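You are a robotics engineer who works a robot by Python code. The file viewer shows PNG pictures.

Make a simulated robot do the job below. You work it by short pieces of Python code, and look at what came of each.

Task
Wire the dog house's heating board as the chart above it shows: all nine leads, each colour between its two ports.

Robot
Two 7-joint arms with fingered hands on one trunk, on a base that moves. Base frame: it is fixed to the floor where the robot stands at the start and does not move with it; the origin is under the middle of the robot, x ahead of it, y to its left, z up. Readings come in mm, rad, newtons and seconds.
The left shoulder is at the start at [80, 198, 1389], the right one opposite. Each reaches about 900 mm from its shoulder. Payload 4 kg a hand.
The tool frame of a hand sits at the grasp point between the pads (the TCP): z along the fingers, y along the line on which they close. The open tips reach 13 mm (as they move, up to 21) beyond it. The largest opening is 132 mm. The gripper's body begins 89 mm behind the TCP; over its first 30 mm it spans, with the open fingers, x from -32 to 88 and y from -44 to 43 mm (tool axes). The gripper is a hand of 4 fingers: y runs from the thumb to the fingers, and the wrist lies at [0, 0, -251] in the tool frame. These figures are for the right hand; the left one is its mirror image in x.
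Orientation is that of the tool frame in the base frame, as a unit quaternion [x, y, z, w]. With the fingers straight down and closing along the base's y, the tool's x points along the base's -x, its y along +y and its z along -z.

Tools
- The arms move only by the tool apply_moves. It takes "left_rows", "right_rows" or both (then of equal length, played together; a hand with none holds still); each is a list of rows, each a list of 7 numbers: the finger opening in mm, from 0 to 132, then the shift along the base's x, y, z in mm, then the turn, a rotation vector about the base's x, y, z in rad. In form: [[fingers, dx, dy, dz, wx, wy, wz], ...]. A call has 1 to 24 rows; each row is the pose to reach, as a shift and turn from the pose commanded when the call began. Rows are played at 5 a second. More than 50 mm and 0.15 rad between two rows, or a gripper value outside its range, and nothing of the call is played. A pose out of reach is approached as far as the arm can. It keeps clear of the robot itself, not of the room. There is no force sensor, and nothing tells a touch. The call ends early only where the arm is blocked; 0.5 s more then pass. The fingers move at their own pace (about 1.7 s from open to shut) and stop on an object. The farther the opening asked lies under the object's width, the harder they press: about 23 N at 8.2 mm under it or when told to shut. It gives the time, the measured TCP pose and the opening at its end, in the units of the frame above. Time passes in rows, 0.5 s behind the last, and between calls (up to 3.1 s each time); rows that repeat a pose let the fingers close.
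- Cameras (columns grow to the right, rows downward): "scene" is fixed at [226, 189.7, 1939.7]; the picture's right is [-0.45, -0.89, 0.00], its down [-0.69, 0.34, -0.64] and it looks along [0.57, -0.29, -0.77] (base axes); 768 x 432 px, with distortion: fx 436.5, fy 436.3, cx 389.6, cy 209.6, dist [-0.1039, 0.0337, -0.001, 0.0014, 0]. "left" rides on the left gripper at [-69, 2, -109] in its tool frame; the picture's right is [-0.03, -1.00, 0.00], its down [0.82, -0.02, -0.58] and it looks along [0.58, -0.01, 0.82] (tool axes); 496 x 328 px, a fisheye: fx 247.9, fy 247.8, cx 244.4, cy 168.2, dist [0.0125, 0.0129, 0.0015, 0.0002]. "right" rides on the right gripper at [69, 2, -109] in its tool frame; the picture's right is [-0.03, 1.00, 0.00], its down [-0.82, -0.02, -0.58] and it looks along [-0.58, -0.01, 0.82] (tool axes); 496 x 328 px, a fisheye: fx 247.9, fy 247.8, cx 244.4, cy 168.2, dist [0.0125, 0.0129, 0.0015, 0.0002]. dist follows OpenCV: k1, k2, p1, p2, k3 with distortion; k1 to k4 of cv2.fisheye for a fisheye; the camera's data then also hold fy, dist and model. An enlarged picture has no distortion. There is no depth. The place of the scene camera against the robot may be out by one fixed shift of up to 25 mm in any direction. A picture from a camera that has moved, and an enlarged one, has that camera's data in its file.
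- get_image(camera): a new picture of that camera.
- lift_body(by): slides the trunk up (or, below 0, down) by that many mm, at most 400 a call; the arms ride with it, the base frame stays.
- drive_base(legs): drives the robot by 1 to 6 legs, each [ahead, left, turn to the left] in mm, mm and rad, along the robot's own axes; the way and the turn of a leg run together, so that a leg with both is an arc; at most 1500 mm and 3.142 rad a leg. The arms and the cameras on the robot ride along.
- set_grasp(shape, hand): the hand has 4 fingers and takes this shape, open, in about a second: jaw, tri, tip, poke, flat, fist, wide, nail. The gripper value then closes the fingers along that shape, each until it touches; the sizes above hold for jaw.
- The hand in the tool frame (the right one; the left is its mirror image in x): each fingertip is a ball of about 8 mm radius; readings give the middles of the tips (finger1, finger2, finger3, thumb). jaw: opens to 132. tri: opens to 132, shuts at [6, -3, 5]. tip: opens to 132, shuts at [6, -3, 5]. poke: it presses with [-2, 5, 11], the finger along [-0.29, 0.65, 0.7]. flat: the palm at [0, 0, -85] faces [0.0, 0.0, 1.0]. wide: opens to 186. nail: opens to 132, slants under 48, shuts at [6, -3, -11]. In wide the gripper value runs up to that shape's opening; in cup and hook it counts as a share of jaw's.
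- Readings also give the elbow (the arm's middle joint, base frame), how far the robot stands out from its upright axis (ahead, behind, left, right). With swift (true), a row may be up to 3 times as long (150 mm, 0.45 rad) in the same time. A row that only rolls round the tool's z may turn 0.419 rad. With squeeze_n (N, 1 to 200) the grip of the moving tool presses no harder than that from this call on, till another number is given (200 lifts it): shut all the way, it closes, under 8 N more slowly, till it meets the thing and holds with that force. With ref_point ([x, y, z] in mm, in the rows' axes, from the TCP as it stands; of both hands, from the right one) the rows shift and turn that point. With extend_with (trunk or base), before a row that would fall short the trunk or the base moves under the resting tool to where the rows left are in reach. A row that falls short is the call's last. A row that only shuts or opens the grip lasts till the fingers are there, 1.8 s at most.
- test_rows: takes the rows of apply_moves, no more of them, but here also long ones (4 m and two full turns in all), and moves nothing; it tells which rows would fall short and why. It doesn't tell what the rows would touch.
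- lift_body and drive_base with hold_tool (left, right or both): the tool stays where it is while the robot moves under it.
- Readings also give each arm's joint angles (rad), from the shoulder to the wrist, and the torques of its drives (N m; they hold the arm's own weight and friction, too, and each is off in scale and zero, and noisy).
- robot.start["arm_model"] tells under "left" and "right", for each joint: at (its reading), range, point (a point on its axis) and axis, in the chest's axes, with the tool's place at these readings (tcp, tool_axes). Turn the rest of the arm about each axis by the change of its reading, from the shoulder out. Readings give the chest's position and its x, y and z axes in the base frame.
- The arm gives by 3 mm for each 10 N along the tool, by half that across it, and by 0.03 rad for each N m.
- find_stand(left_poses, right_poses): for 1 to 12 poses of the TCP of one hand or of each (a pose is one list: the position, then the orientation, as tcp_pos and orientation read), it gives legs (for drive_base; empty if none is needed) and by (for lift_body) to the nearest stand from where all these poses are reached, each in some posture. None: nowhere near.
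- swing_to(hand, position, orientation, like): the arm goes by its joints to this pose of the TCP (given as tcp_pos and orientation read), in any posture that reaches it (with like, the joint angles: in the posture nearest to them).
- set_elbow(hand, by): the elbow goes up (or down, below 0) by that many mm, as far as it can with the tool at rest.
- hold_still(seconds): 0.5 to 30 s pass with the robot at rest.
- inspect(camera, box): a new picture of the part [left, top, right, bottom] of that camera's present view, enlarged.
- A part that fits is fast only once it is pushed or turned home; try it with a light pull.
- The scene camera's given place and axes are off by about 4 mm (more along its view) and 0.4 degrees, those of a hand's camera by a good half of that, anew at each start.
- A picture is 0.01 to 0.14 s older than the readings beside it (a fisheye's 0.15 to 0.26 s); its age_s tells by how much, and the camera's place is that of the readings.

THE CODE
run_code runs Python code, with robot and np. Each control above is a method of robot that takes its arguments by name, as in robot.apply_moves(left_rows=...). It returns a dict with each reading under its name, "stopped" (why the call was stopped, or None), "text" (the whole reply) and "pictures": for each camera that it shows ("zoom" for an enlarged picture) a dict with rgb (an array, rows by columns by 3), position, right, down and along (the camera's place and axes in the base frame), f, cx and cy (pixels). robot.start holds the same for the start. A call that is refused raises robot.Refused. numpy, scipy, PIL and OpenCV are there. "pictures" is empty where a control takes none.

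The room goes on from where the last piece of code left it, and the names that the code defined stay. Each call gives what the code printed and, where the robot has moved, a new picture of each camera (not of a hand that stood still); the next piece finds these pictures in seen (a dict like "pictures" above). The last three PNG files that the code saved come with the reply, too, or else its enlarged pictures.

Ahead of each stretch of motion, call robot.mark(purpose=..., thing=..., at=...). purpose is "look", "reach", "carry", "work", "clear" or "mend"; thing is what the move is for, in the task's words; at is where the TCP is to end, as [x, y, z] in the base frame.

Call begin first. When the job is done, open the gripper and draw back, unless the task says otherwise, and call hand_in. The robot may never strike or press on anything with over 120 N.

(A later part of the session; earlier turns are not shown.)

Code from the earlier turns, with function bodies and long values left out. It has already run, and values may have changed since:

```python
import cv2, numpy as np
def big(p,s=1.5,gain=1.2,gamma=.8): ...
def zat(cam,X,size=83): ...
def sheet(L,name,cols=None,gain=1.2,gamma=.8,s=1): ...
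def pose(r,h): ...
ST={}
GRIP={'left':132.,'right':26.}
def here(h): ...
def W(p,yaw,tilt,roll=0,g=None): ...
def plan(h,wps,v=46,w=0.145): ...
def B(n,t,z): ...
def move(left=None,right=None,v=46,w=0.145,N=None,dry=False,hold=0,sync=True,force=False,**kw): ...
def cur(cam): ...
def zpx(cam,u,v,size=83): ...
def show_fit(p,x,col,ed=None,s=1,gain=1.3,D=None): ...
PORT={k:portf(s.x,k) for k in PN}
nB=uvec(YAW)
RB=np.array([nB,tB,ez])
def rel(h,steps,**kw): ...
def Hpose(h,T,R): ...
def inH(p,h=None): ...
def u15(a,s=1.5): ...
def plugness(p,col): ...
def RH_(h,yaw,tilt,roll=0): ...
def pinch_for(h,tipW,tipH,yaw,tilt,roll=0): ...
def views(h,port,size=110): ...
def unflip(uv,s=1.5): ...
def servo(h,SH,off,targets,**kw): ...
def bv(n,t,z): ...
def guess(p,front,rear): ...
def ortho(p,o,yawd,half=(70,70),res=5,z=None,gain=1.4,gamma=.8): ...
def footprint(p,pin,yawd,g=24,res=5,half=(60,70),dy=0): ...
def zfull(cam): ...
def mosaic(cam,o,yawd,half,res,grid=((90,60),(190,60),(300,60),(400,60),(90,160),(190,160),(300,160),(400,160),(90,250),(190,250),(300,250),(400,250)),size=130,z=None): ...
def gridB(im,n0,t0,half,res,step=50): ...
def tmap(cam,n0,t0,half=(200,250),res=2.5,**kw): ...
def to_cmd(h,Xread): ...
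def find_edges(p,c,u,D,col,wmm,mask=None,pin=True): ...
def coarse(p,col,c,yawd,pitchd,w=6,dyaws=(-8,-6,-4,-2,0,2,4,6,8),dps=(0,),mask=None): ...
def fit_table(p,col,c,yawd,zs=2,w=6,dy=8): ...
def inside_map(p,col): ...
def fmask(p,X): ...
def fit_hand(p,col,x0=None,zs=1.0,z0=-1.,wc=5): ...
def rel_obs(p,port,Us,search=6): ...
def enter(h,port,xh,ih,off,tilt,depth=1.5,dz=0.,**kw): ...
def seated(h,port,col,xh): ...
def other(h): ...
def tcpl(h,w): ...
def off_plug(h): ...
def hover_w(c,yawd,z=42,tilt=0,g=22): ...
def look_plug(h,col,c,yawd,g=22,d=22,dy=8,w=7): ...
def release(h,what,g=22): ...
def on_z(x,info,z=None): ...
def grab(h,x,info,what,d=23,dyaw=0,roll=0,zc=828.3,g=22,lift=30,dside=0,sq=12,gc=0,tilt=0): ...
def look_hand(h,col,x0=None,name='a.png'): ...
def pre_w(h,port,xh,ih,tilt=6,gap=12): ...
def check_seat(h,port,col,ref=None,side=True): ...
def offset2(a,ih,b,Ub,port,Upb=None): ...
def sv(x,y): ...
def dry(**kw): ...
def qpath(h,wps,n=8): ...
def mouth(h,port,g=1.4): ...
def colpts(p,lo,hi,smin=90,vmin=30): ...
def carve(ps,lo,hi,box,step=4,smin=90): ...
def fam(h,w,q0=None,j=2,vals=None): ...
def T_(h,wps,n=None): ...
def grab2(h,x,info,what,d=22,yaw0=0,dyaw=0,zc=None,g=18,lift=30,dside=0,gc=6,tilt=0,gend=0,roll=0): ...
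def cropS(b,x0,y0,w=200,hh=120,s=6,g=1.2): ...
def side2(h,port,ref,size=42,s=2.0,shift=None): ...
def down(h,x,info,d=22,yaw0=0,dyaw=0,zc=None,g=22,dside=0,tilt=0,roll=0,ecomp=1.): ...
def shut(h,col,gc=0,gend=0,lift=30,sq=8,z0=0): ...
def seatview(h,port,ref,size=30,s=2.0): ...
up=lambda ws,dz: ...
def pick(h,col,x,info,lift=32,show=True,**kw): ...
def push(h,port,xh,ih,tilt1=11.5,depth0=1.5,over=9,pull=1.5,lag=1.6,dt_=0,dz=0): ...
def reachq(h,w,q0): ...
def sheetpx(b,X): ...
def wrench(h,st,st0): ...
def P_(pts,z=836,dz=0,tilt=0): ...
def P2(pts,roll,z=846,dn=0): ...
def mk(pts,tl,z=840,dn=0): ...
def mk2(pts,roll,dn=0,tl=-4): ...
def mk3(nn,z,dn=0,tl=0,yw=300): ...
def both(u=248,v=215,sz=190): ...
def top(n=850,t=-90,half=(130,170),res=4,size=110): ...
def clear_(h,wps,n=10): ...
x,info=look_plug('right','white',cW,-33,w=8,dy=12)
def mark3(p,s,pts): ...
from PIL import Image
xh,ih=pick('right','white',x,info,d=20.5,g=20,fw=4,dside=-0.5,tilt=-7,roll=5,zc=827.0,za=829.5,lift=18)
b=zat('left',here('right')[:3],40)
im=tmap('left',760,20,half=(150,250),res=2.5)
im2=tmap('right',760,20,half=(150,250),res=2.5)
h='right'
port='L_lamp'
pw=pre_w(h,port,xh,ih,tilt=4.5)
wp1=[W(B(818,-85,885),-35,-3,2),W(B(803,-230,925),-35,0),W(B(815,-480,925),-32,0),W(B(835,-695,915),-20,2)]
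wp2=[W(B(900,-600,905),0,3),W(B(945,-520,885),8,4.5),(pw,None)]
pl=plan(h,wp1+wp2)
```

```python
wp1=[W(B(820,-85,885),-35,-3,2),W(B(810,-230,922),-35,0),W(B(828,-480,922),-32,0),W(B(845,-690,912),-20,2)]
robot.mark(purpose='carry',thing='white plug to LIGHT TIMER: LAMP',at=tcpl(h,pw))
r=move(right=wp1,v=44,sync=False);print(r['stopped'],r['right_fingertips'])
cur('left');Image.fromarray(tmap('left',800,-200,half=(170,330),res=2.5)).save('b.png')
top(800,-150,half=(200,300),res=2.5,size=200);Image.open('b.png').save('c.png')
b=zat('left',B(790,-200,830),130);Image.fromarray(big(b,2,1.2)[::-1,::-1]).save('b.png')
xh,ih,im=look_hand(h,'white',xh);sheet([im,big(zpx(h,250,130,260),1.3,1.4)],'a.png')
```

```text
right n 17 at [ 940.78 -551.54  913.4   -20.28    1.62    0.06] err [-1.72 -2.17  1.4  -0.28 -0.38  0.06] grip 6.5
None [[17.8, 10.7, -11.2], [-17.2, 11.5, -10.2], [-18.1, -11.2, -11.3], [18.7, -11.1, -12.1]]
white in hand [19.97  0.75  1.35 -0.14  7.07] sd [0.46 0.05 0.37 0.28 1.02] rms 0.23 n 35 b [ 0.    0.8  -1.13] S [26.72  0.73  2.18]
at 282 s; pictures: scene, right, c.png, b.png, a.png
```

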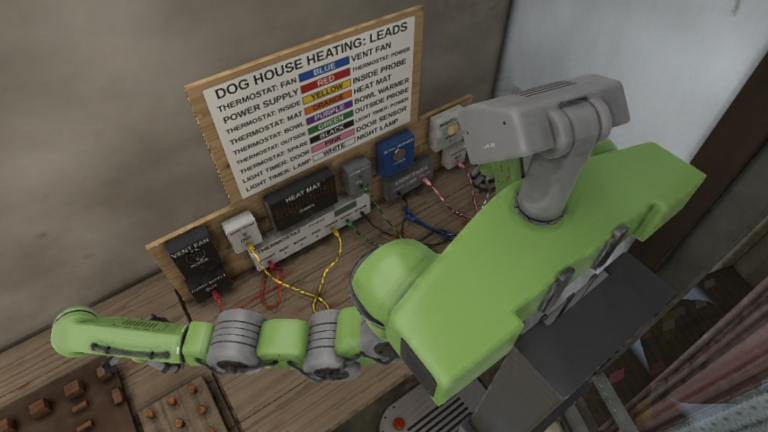

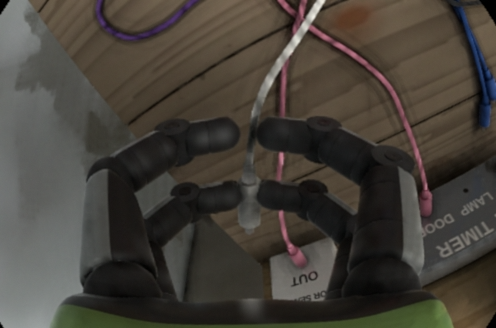

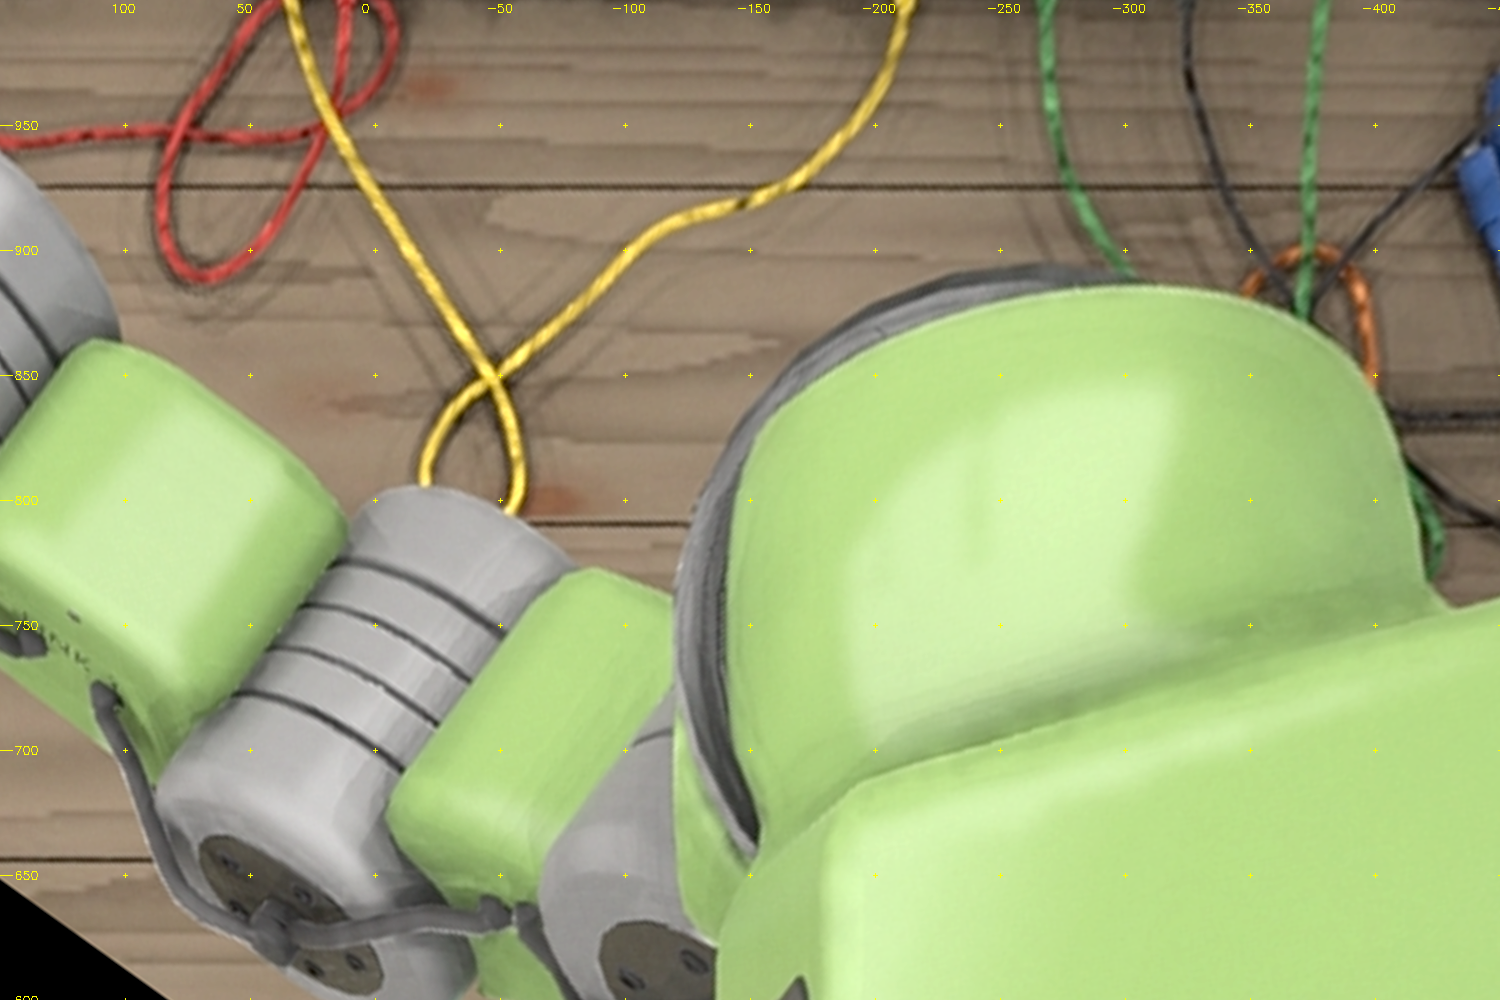

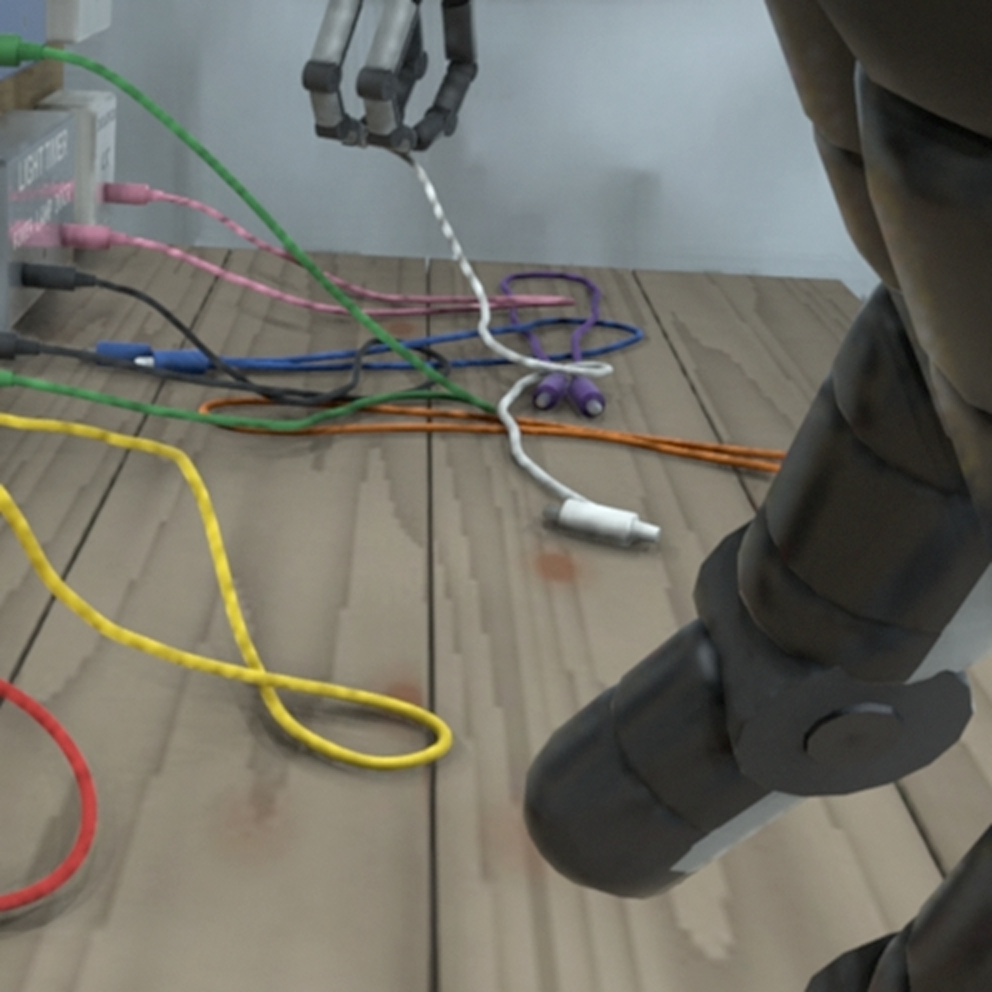

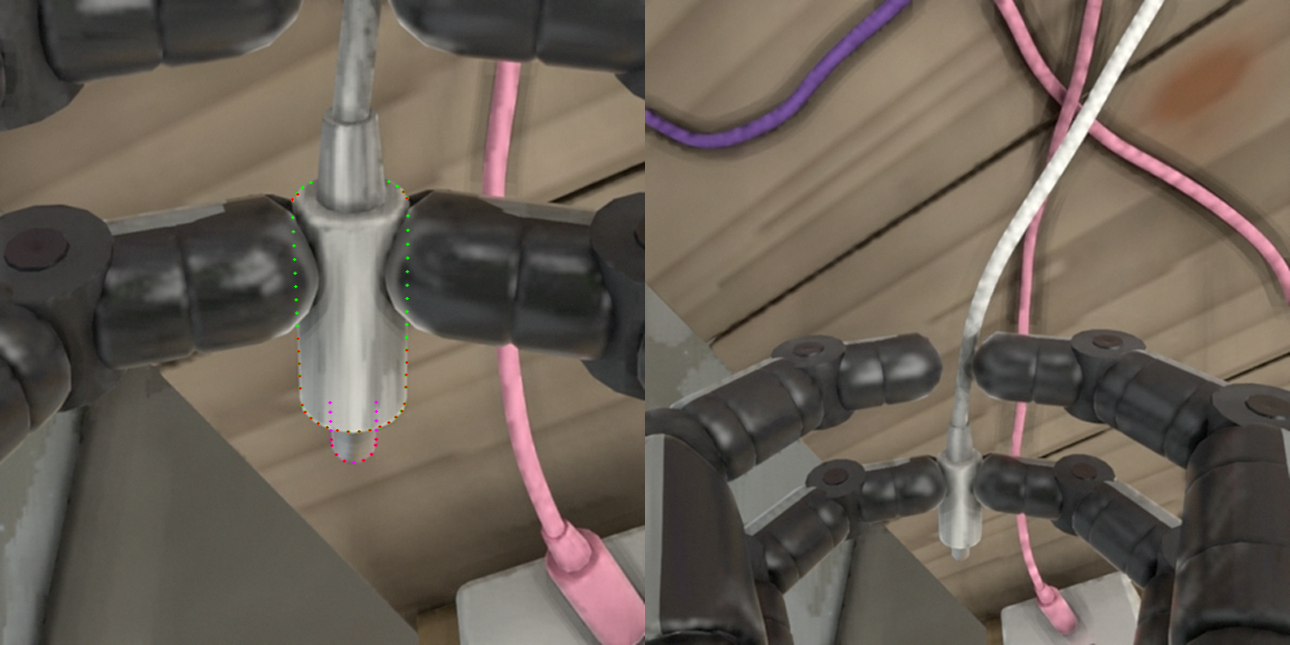

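```python
b=zat('left',B(770,-380,830),45);b2=zat('left',B(720,-240,830),45)
sheet([np.ascontiguousarray(big(b,1.9,1.2)[::-1,::-1]),np.ascontiguousarray(big(b2,1.9,1.2)[::-1,::-1])],'a.png')
Image.fromarray(tmap('right',780,-560,half=(190,260),res=3)).save('b.png')
```

```text
at 282 s; pictures: a.png, b.png
```

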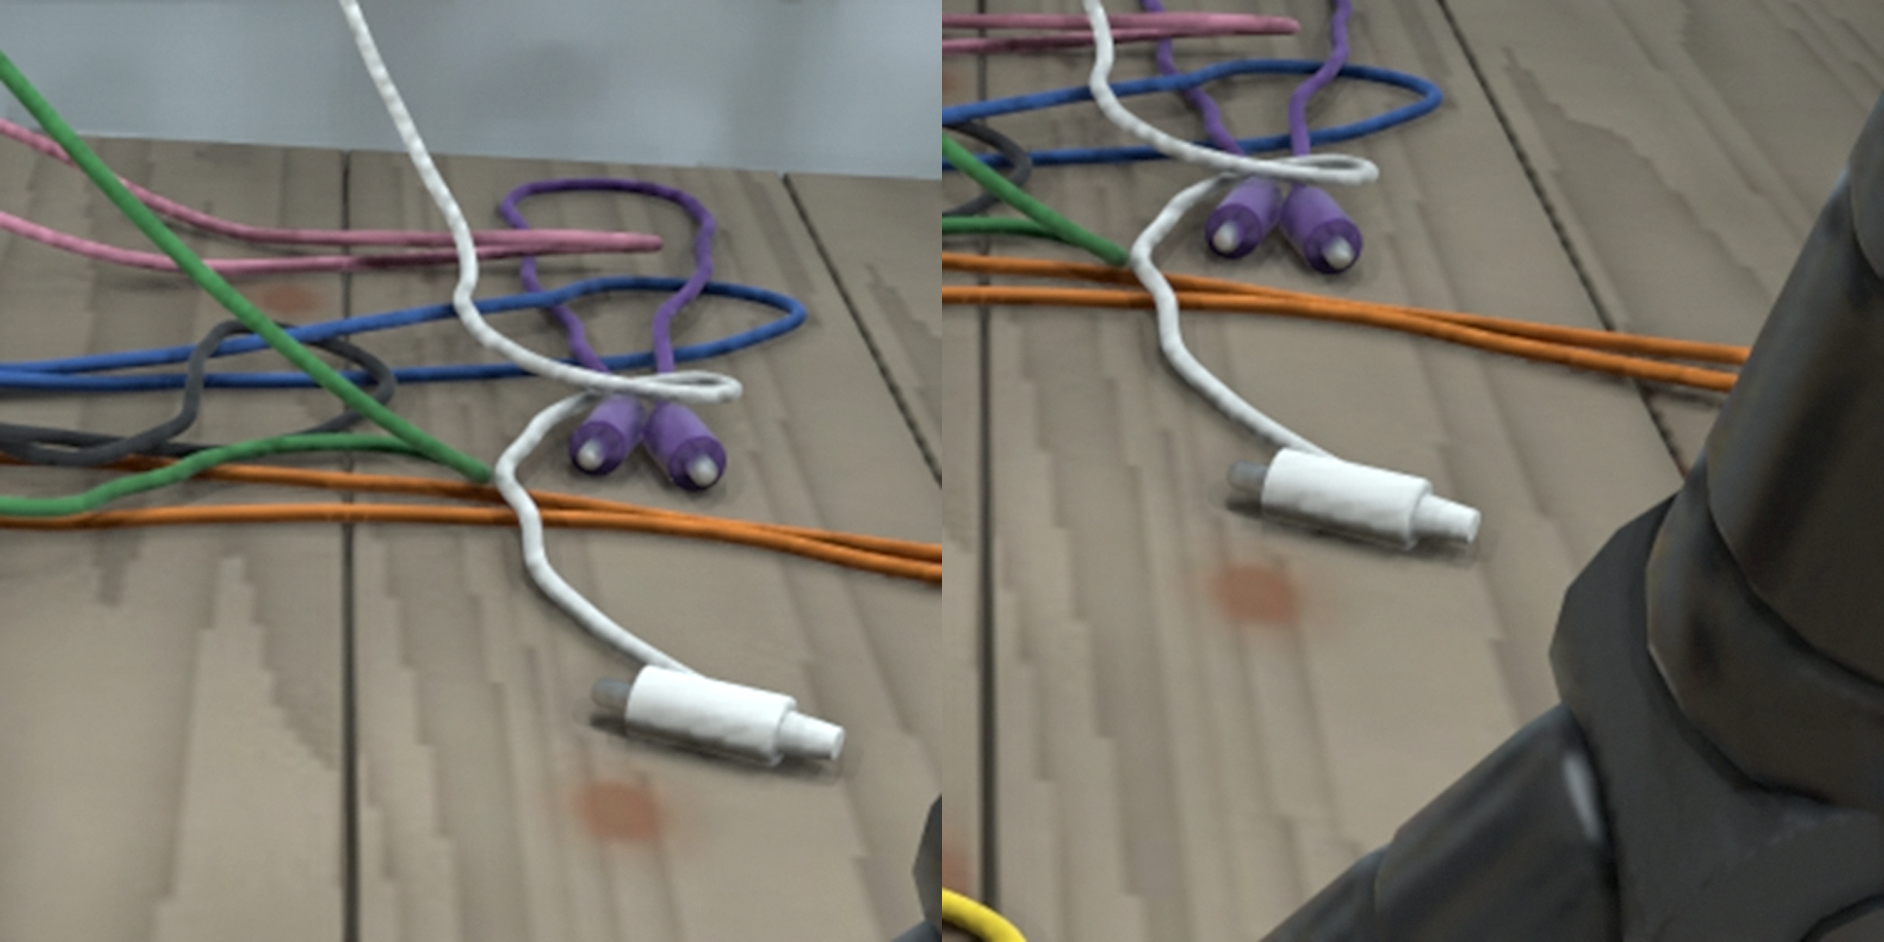

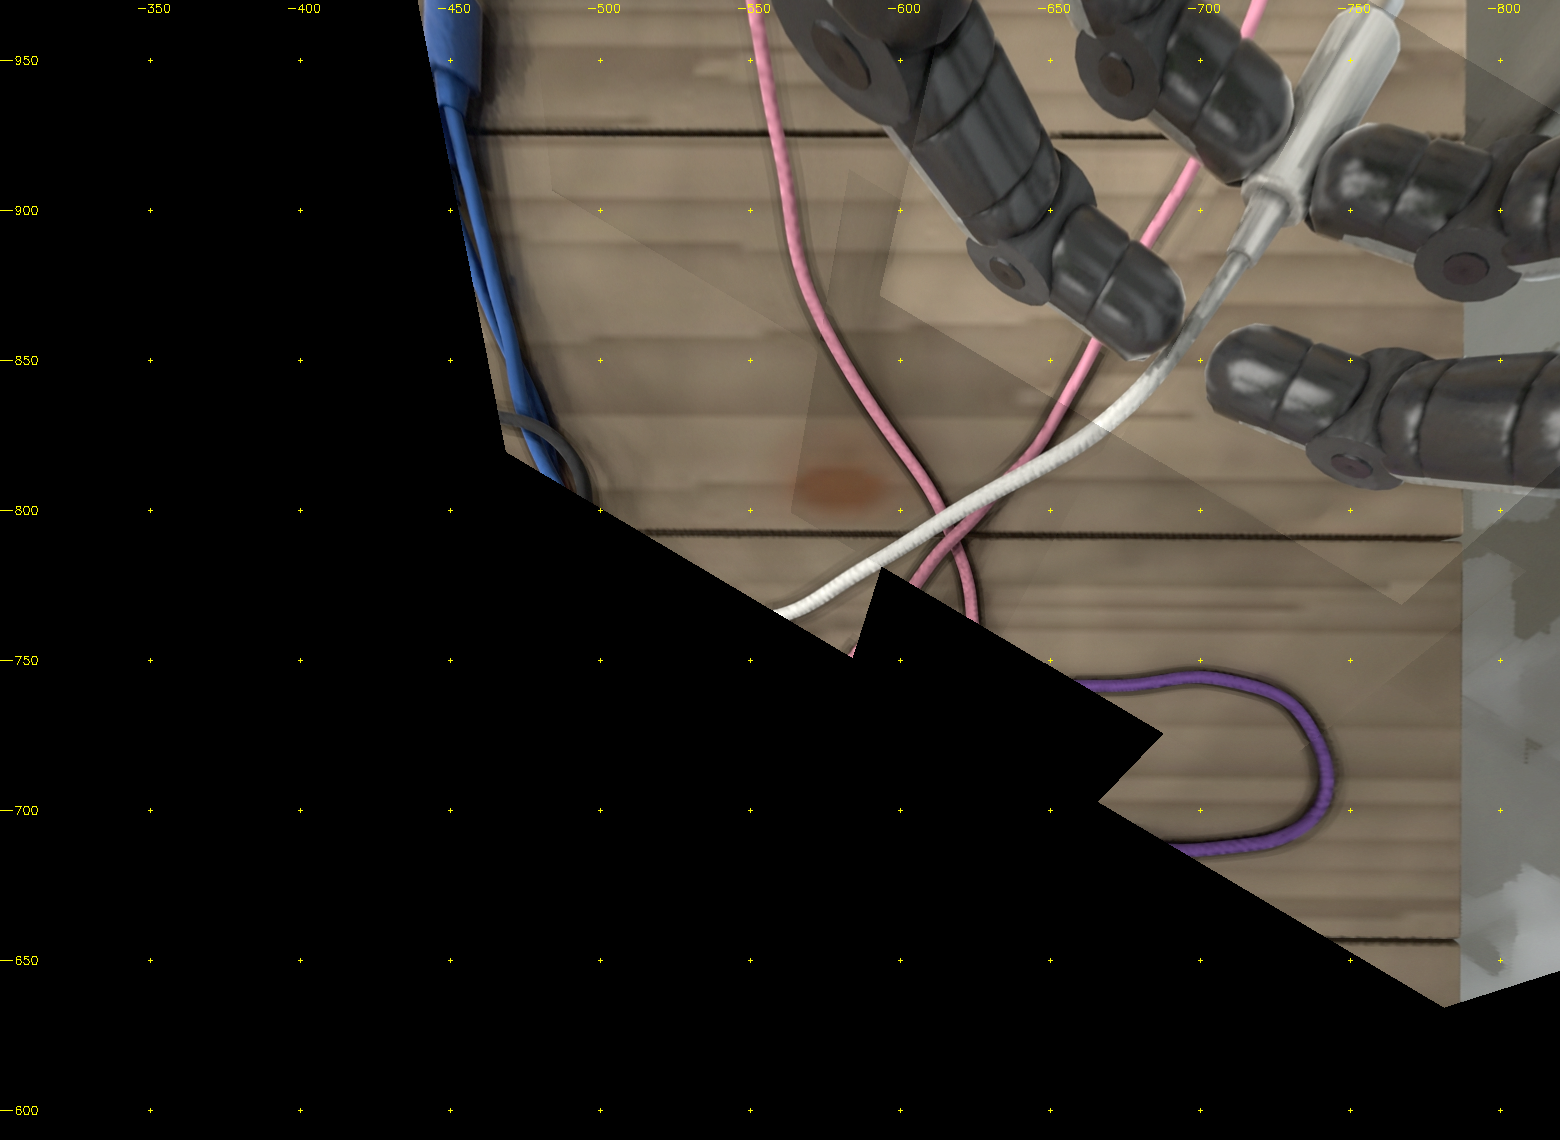

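```python
pw=pre_w(h,port,xh,ih,tilt=4.5)
wp2=[W(B(895,-590,912),-3,3),W(B(945,-516,888),8,4.5),(pw,None)]
r=move(right=wp2,v=36,sync=False,hold=1)
a,b=views(h,port);xh,ih=fit_hand(a,'white',xh)
sheet([show_fit(ih['q'],xh,'white',ih['eds'][0],1.5,1.4),big(b,1.5,1.2)[::-1,::-1]],'a.png')
Sw=Hpose(h,*pose(ST,h));Sw=Sw[0]+Sw[1]@ih['S'];print(sheetpx(b,Sw),sheetpx(b,PORT[port]))
```

```text
right n 8 at [1040.15 -355.81  861.77    8.95    4.13   -0.09] err [ 0.54 -1.91  0.17 -0.18 -0.37 -0.09] grip 6.4
white in hand [19.66  0.31  2.92 -0.18  6.87] sd [0.38 0.04 0.29 0.25 0.83] rms 0.33 n 40 b [0.   0.37 0.56] S [26.41  0.29  3.74]
[1134.21  367.94] [1096.34  377.11]
at 285 s; pictures: scene, right, a.png
```

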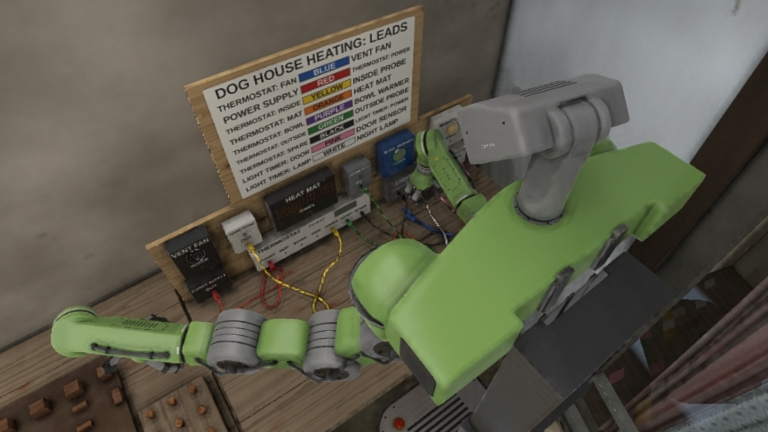

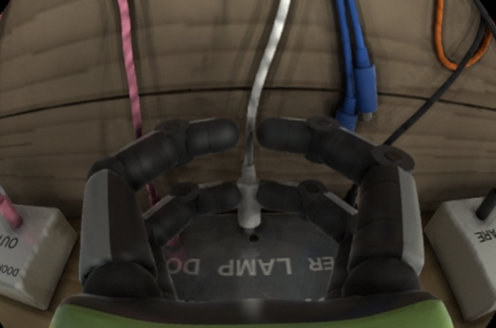

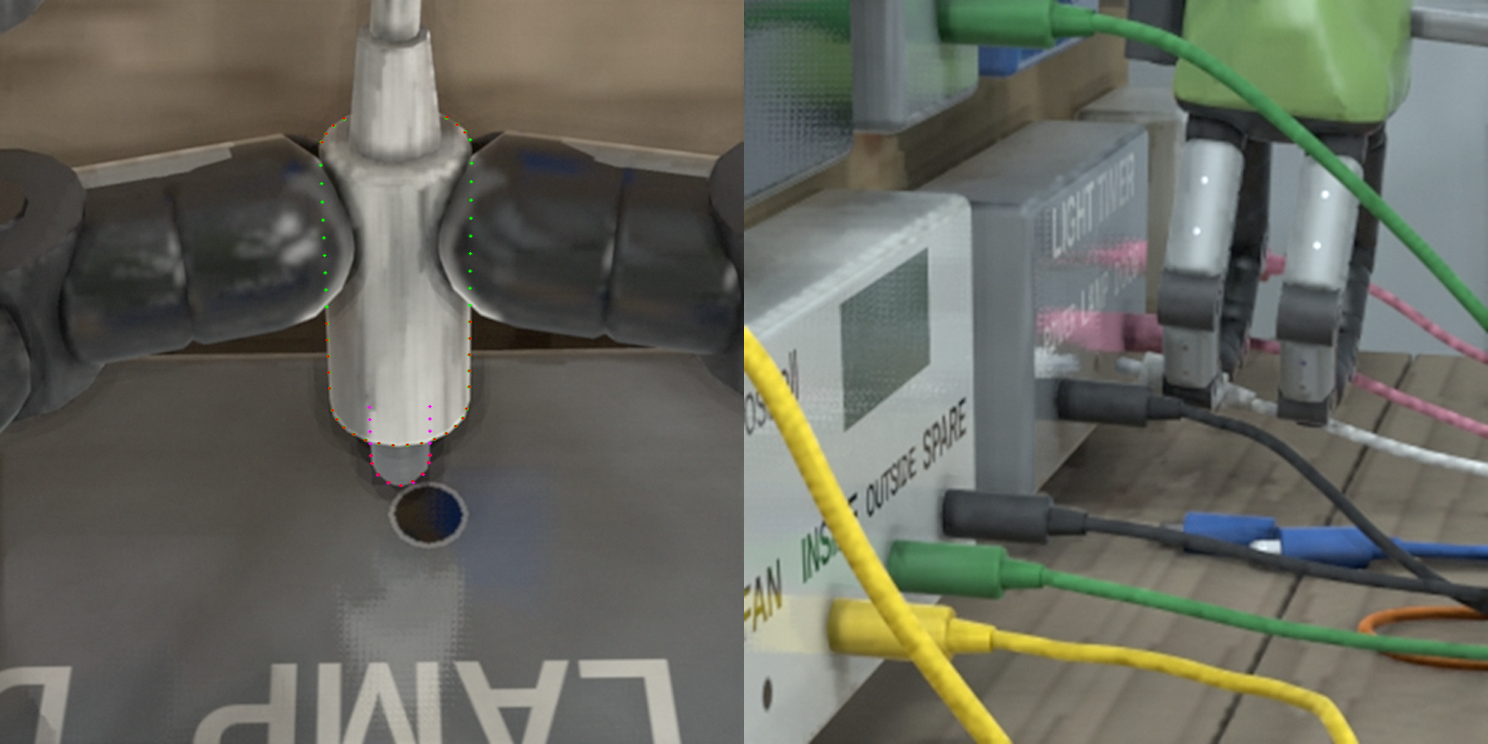

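```python
Image.fromarray(cropS(b,1030,320,220,130,7)).save('a.png')
print(sheetpx(b,PORT['L_power']),sheetpx(b,PORT['L_door']))
print(offset2(a,ih,None,None,port))
```

```text
[1061.84  412.73] [1127.51  344.92]
own port r 3.27 e 0.020 cam shift [-0.54 -0.19 -0.79] mono [-12.7   -2.68   2.24]
[-12.7   -2.68   2.24]
at 285 s; pictures: a.png
```

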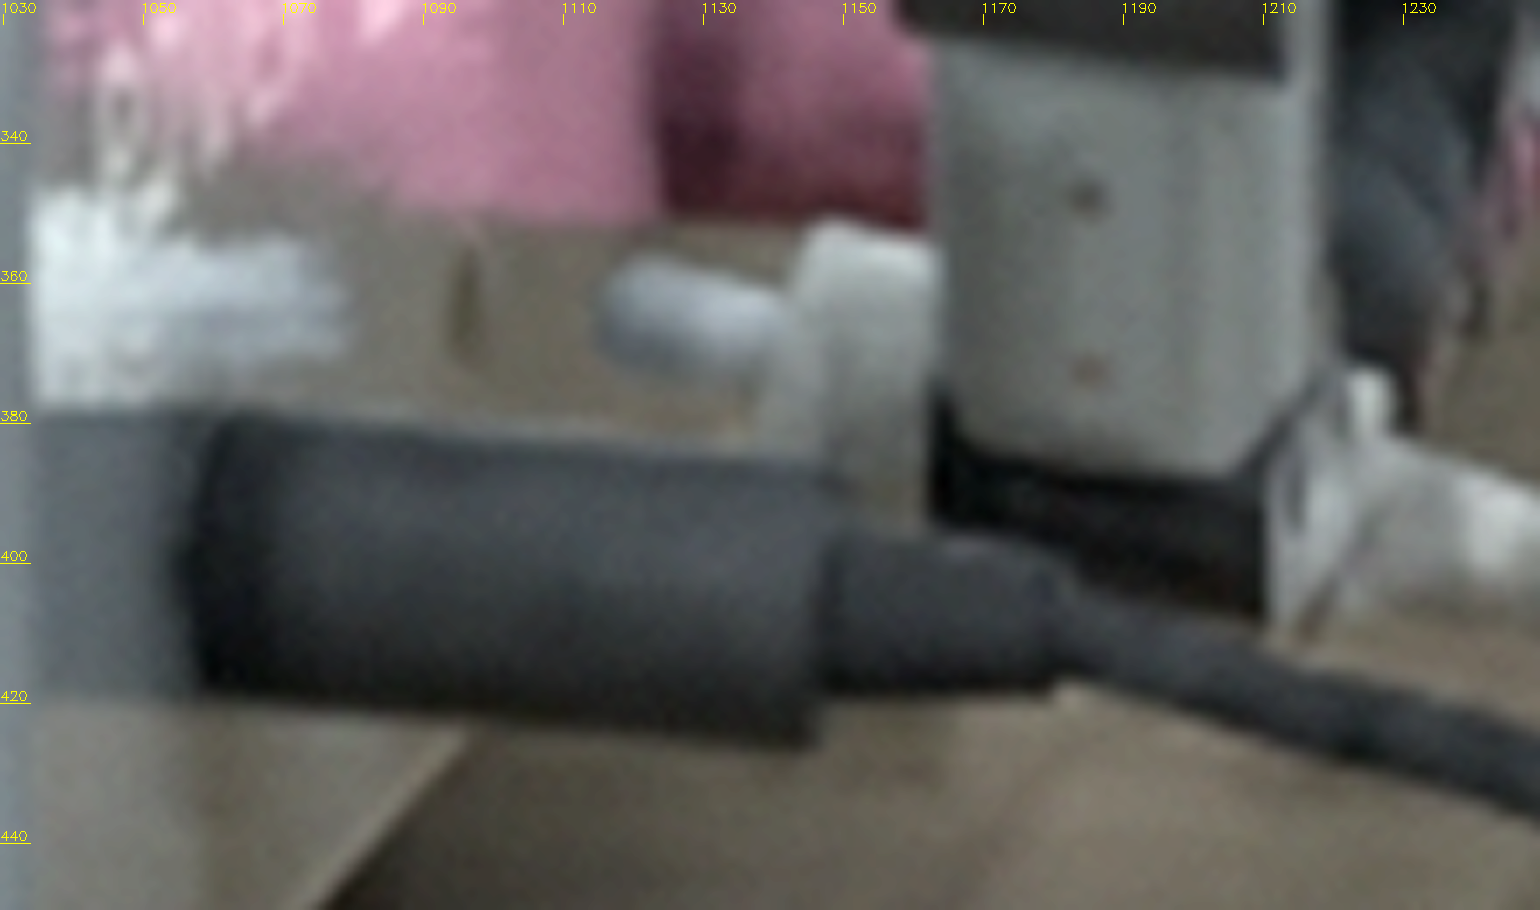

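```python
off=offset2(a,ih,b,sv(1122.7,365),port,sv(1095.8,363))
```

```text
own port r 3.27 e 0.020 cam shift [-0.54 -0.19 -0.79] mono [-12.7   -2.68   2.24]
side port r 3.07 e 0.420 cam shift [-0.09  0.79 -4.08] two views [-8.39 -2.68 -0.67] [0.21, 0.21]
at 285 s; pictures: none, as the robot has not moved
```

```python
xh[4]=3.5;ih['S']=np.array([28.5,0.3,1.0])
r=enter(h,port,xh,ih,off,5.0,depth=1.5)
a,b=mouth(h,port);Image.fromarray(cropS(b,1030,320,220,130,6)).save('b.png');print(r['right_fingertips'])
```

```text
right at [1047.94 -351.32  862.25    8.85    4.73    0.21] err [-1.06 -1.6   0.23 -0.33 -0.27  0.21] grip 6.4 tq [-0.1, 18.27, 16.14, 8.98, 0.22, -0.54, 0.06]
[[17.8, 10.7, -11.2], [-17.8, 10.8, -10.9], [-18.1, -11.2, -11.3], [18.7, -11.1, -12.1]]
at 286 s; pictures: scene, right, a.png, b.png
```

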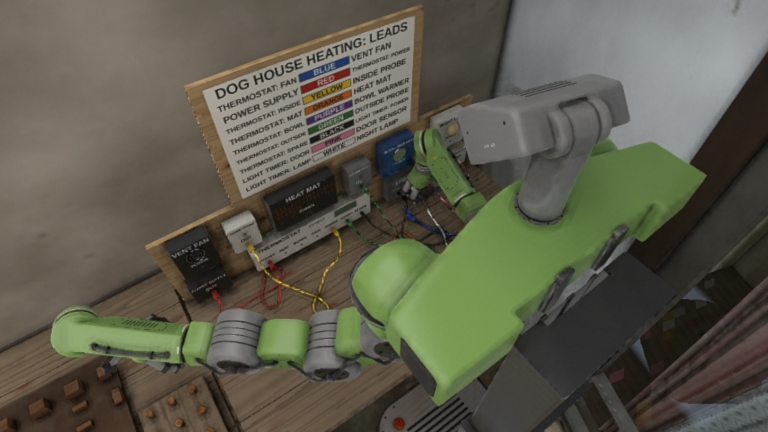

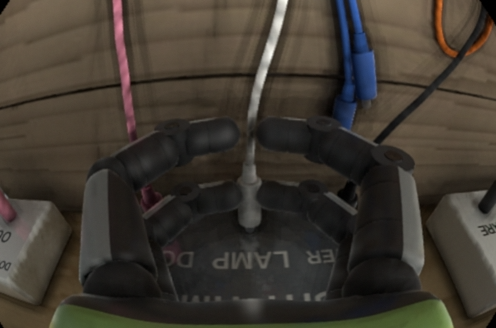

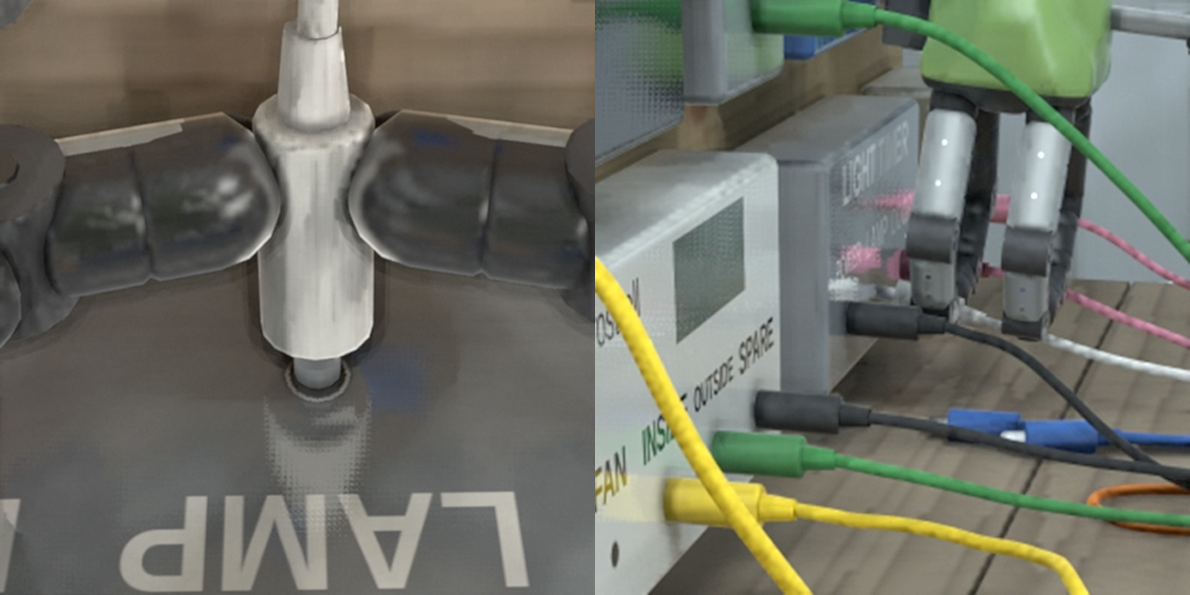

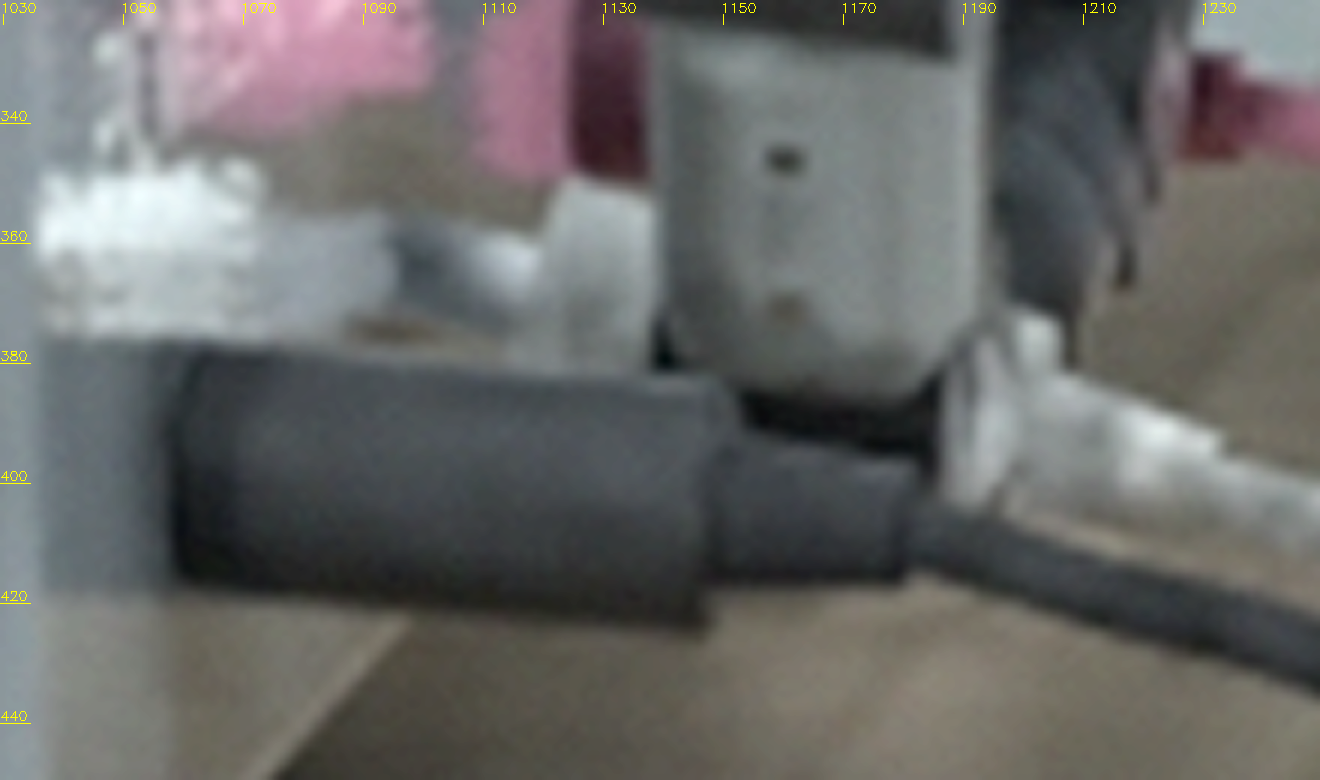

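```python
st0=dict(ST);ih['b']=np.array([0,0.3,-0.6]);xh[4]=4.0
r=push(h,port,xh,ih,tilt1=10.5,depth0=0,over=9,pull=0.5)
a=seatview(h,port,'L_power');b=zat('left',PORT[port]-10*nB,30);Image.fromarray(cropS(b,1030,300,220,130,6)).save('b.png');print(wrench(h,ST,st0))
```

```text
right at [1057.25 -350.05  868.32    9.2    10.23   -0.13] err [ 2.04 -1.3   1.85  0.02 -0.27 -0.13] grip 6.7 tq [1.39, 12.7, 13.61, 7.25, -0.1, 0.38, -0.01]
[[17.8, 10.7, -11.2], [-17.8, 10.8, -10.9], [-18.1, -11.2, -11.3], [18.7, -11.1, -12.1]]
(array([-7.17, -0.58, -1.73]), array([ 0.73, -1.5 ,  0.34,  0.19,  0.06, -0.03, -0.08]))
at 289 s; pictures: scene, right, a.png, b.png
```

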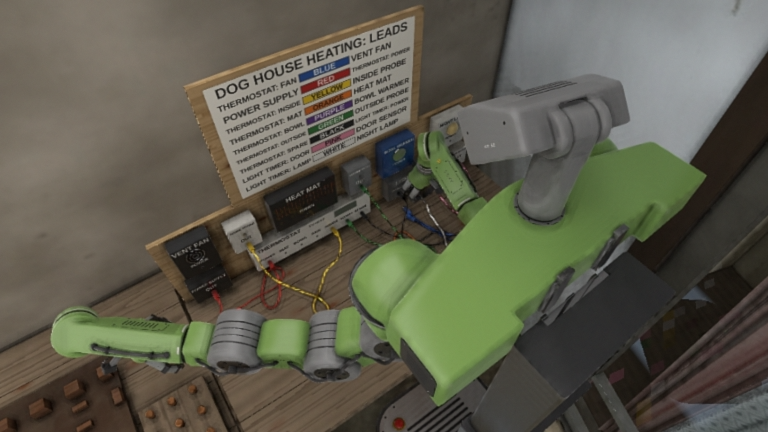

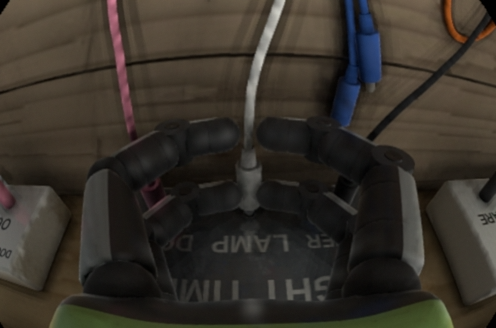

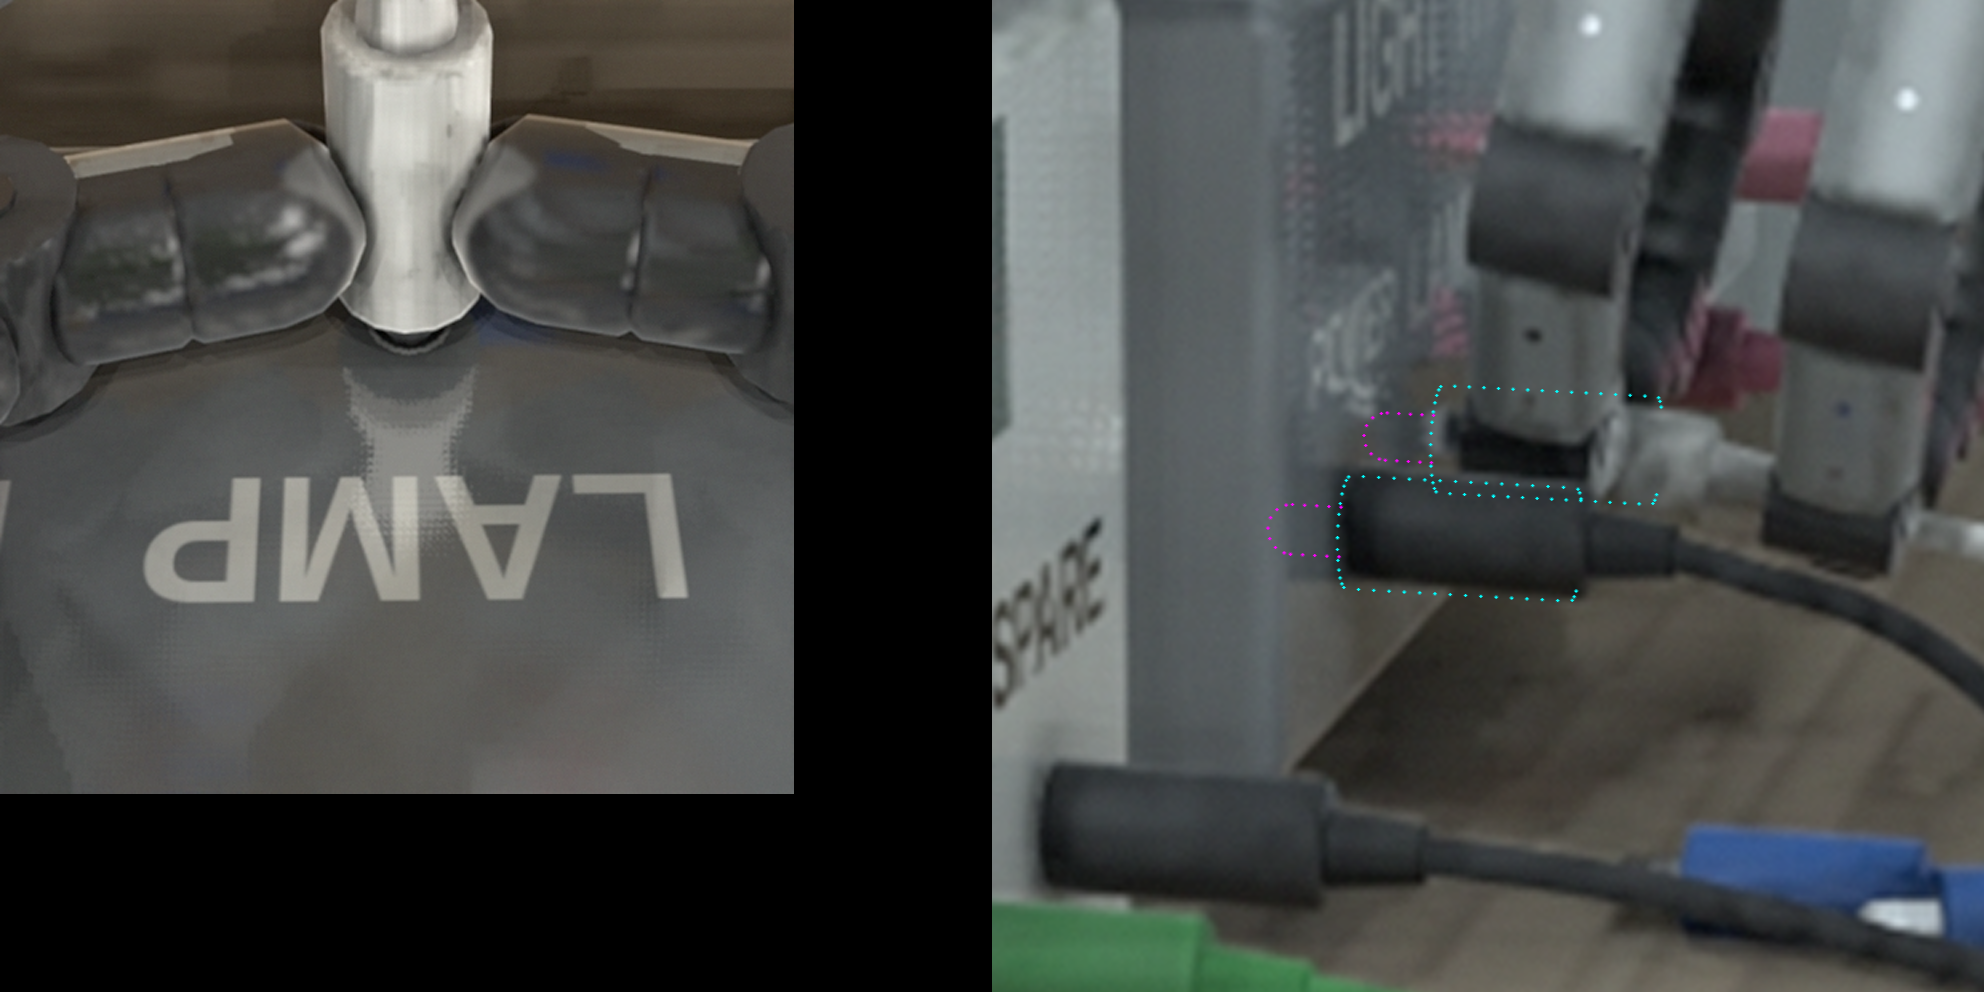

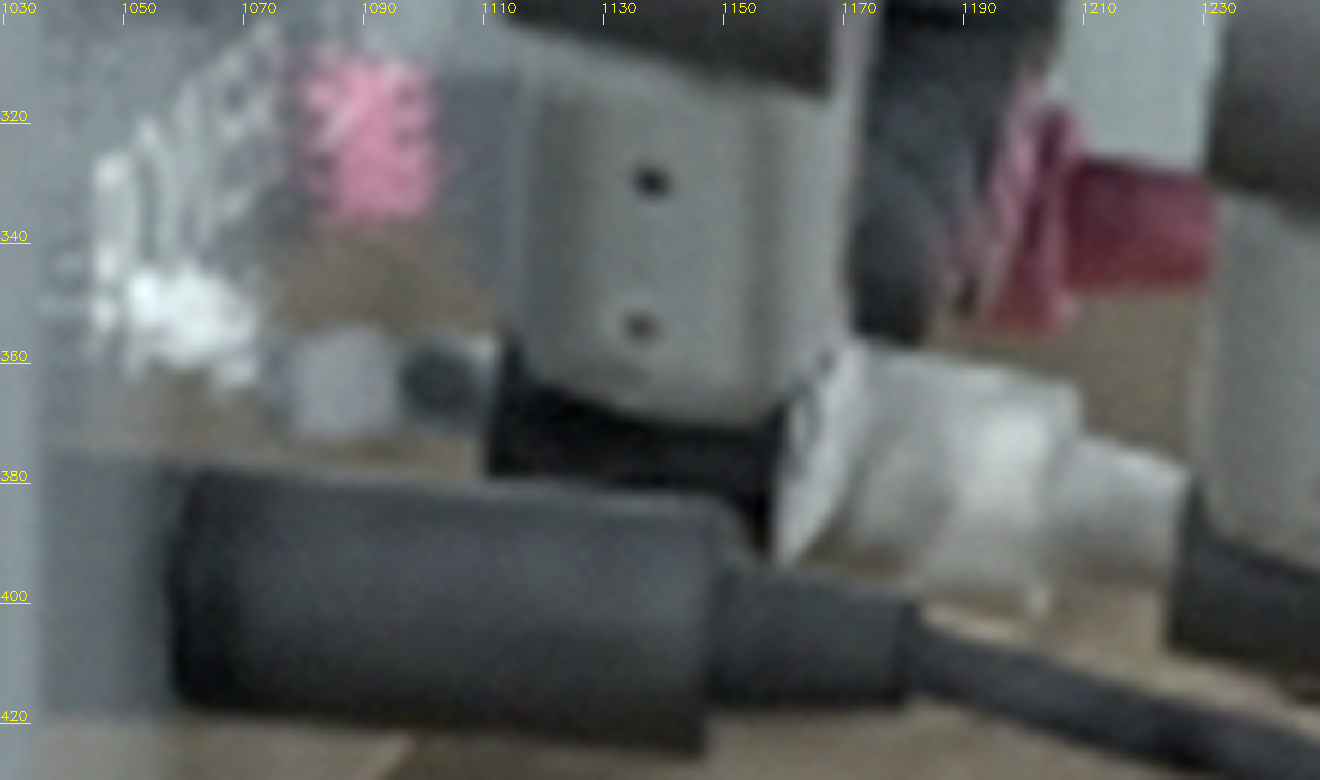

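```python
r=rel(h,[(6,bv(2.0,0.2,0.2),[0,-1,0]),(6,bv(4.5,0.2,0.8),[0,-1.5,0]),(6,bv(6.5,0.2,0.8),[0,-1.5,0])])
a=seatview(h,port,'L_power');b=zat('left',PORT[port]-10*nB,30);Image.fromarray(cropS(b,1030,300,220,130,6)).save('b.png');print(wrench(h,ST,st0))
b3=zat('left',PORT[port]+bv(-30,0,110),50);Image.fromarray(big(b3,1.5,1.2)[::-1,::-1]).save('c.png')
```

```text
right at [1058.68 -351.31  867.35    8.98    8.53    0.14] err [-2.93 -3.78  0.07 -0.2  -0.47  0.14] grip 6.7 tq [0.54, 19.52, 16.95, 9.18, 0.27, -0.98, 0.02]
[[17.8, 10.7, -11.2], [-17.8, 10.8, -10.9], [-18.1, -11.2, -11.3], [18.7, -11.1, -12.1]]
(array([ 2.98, -0.34, -0.46]), array([ 0.66,  0.13,  0.18, -0.2 ,  0.04,  0.  , -0.05]))
at 290 s; pictures: scene, right, a.png, b.png, c.png
```

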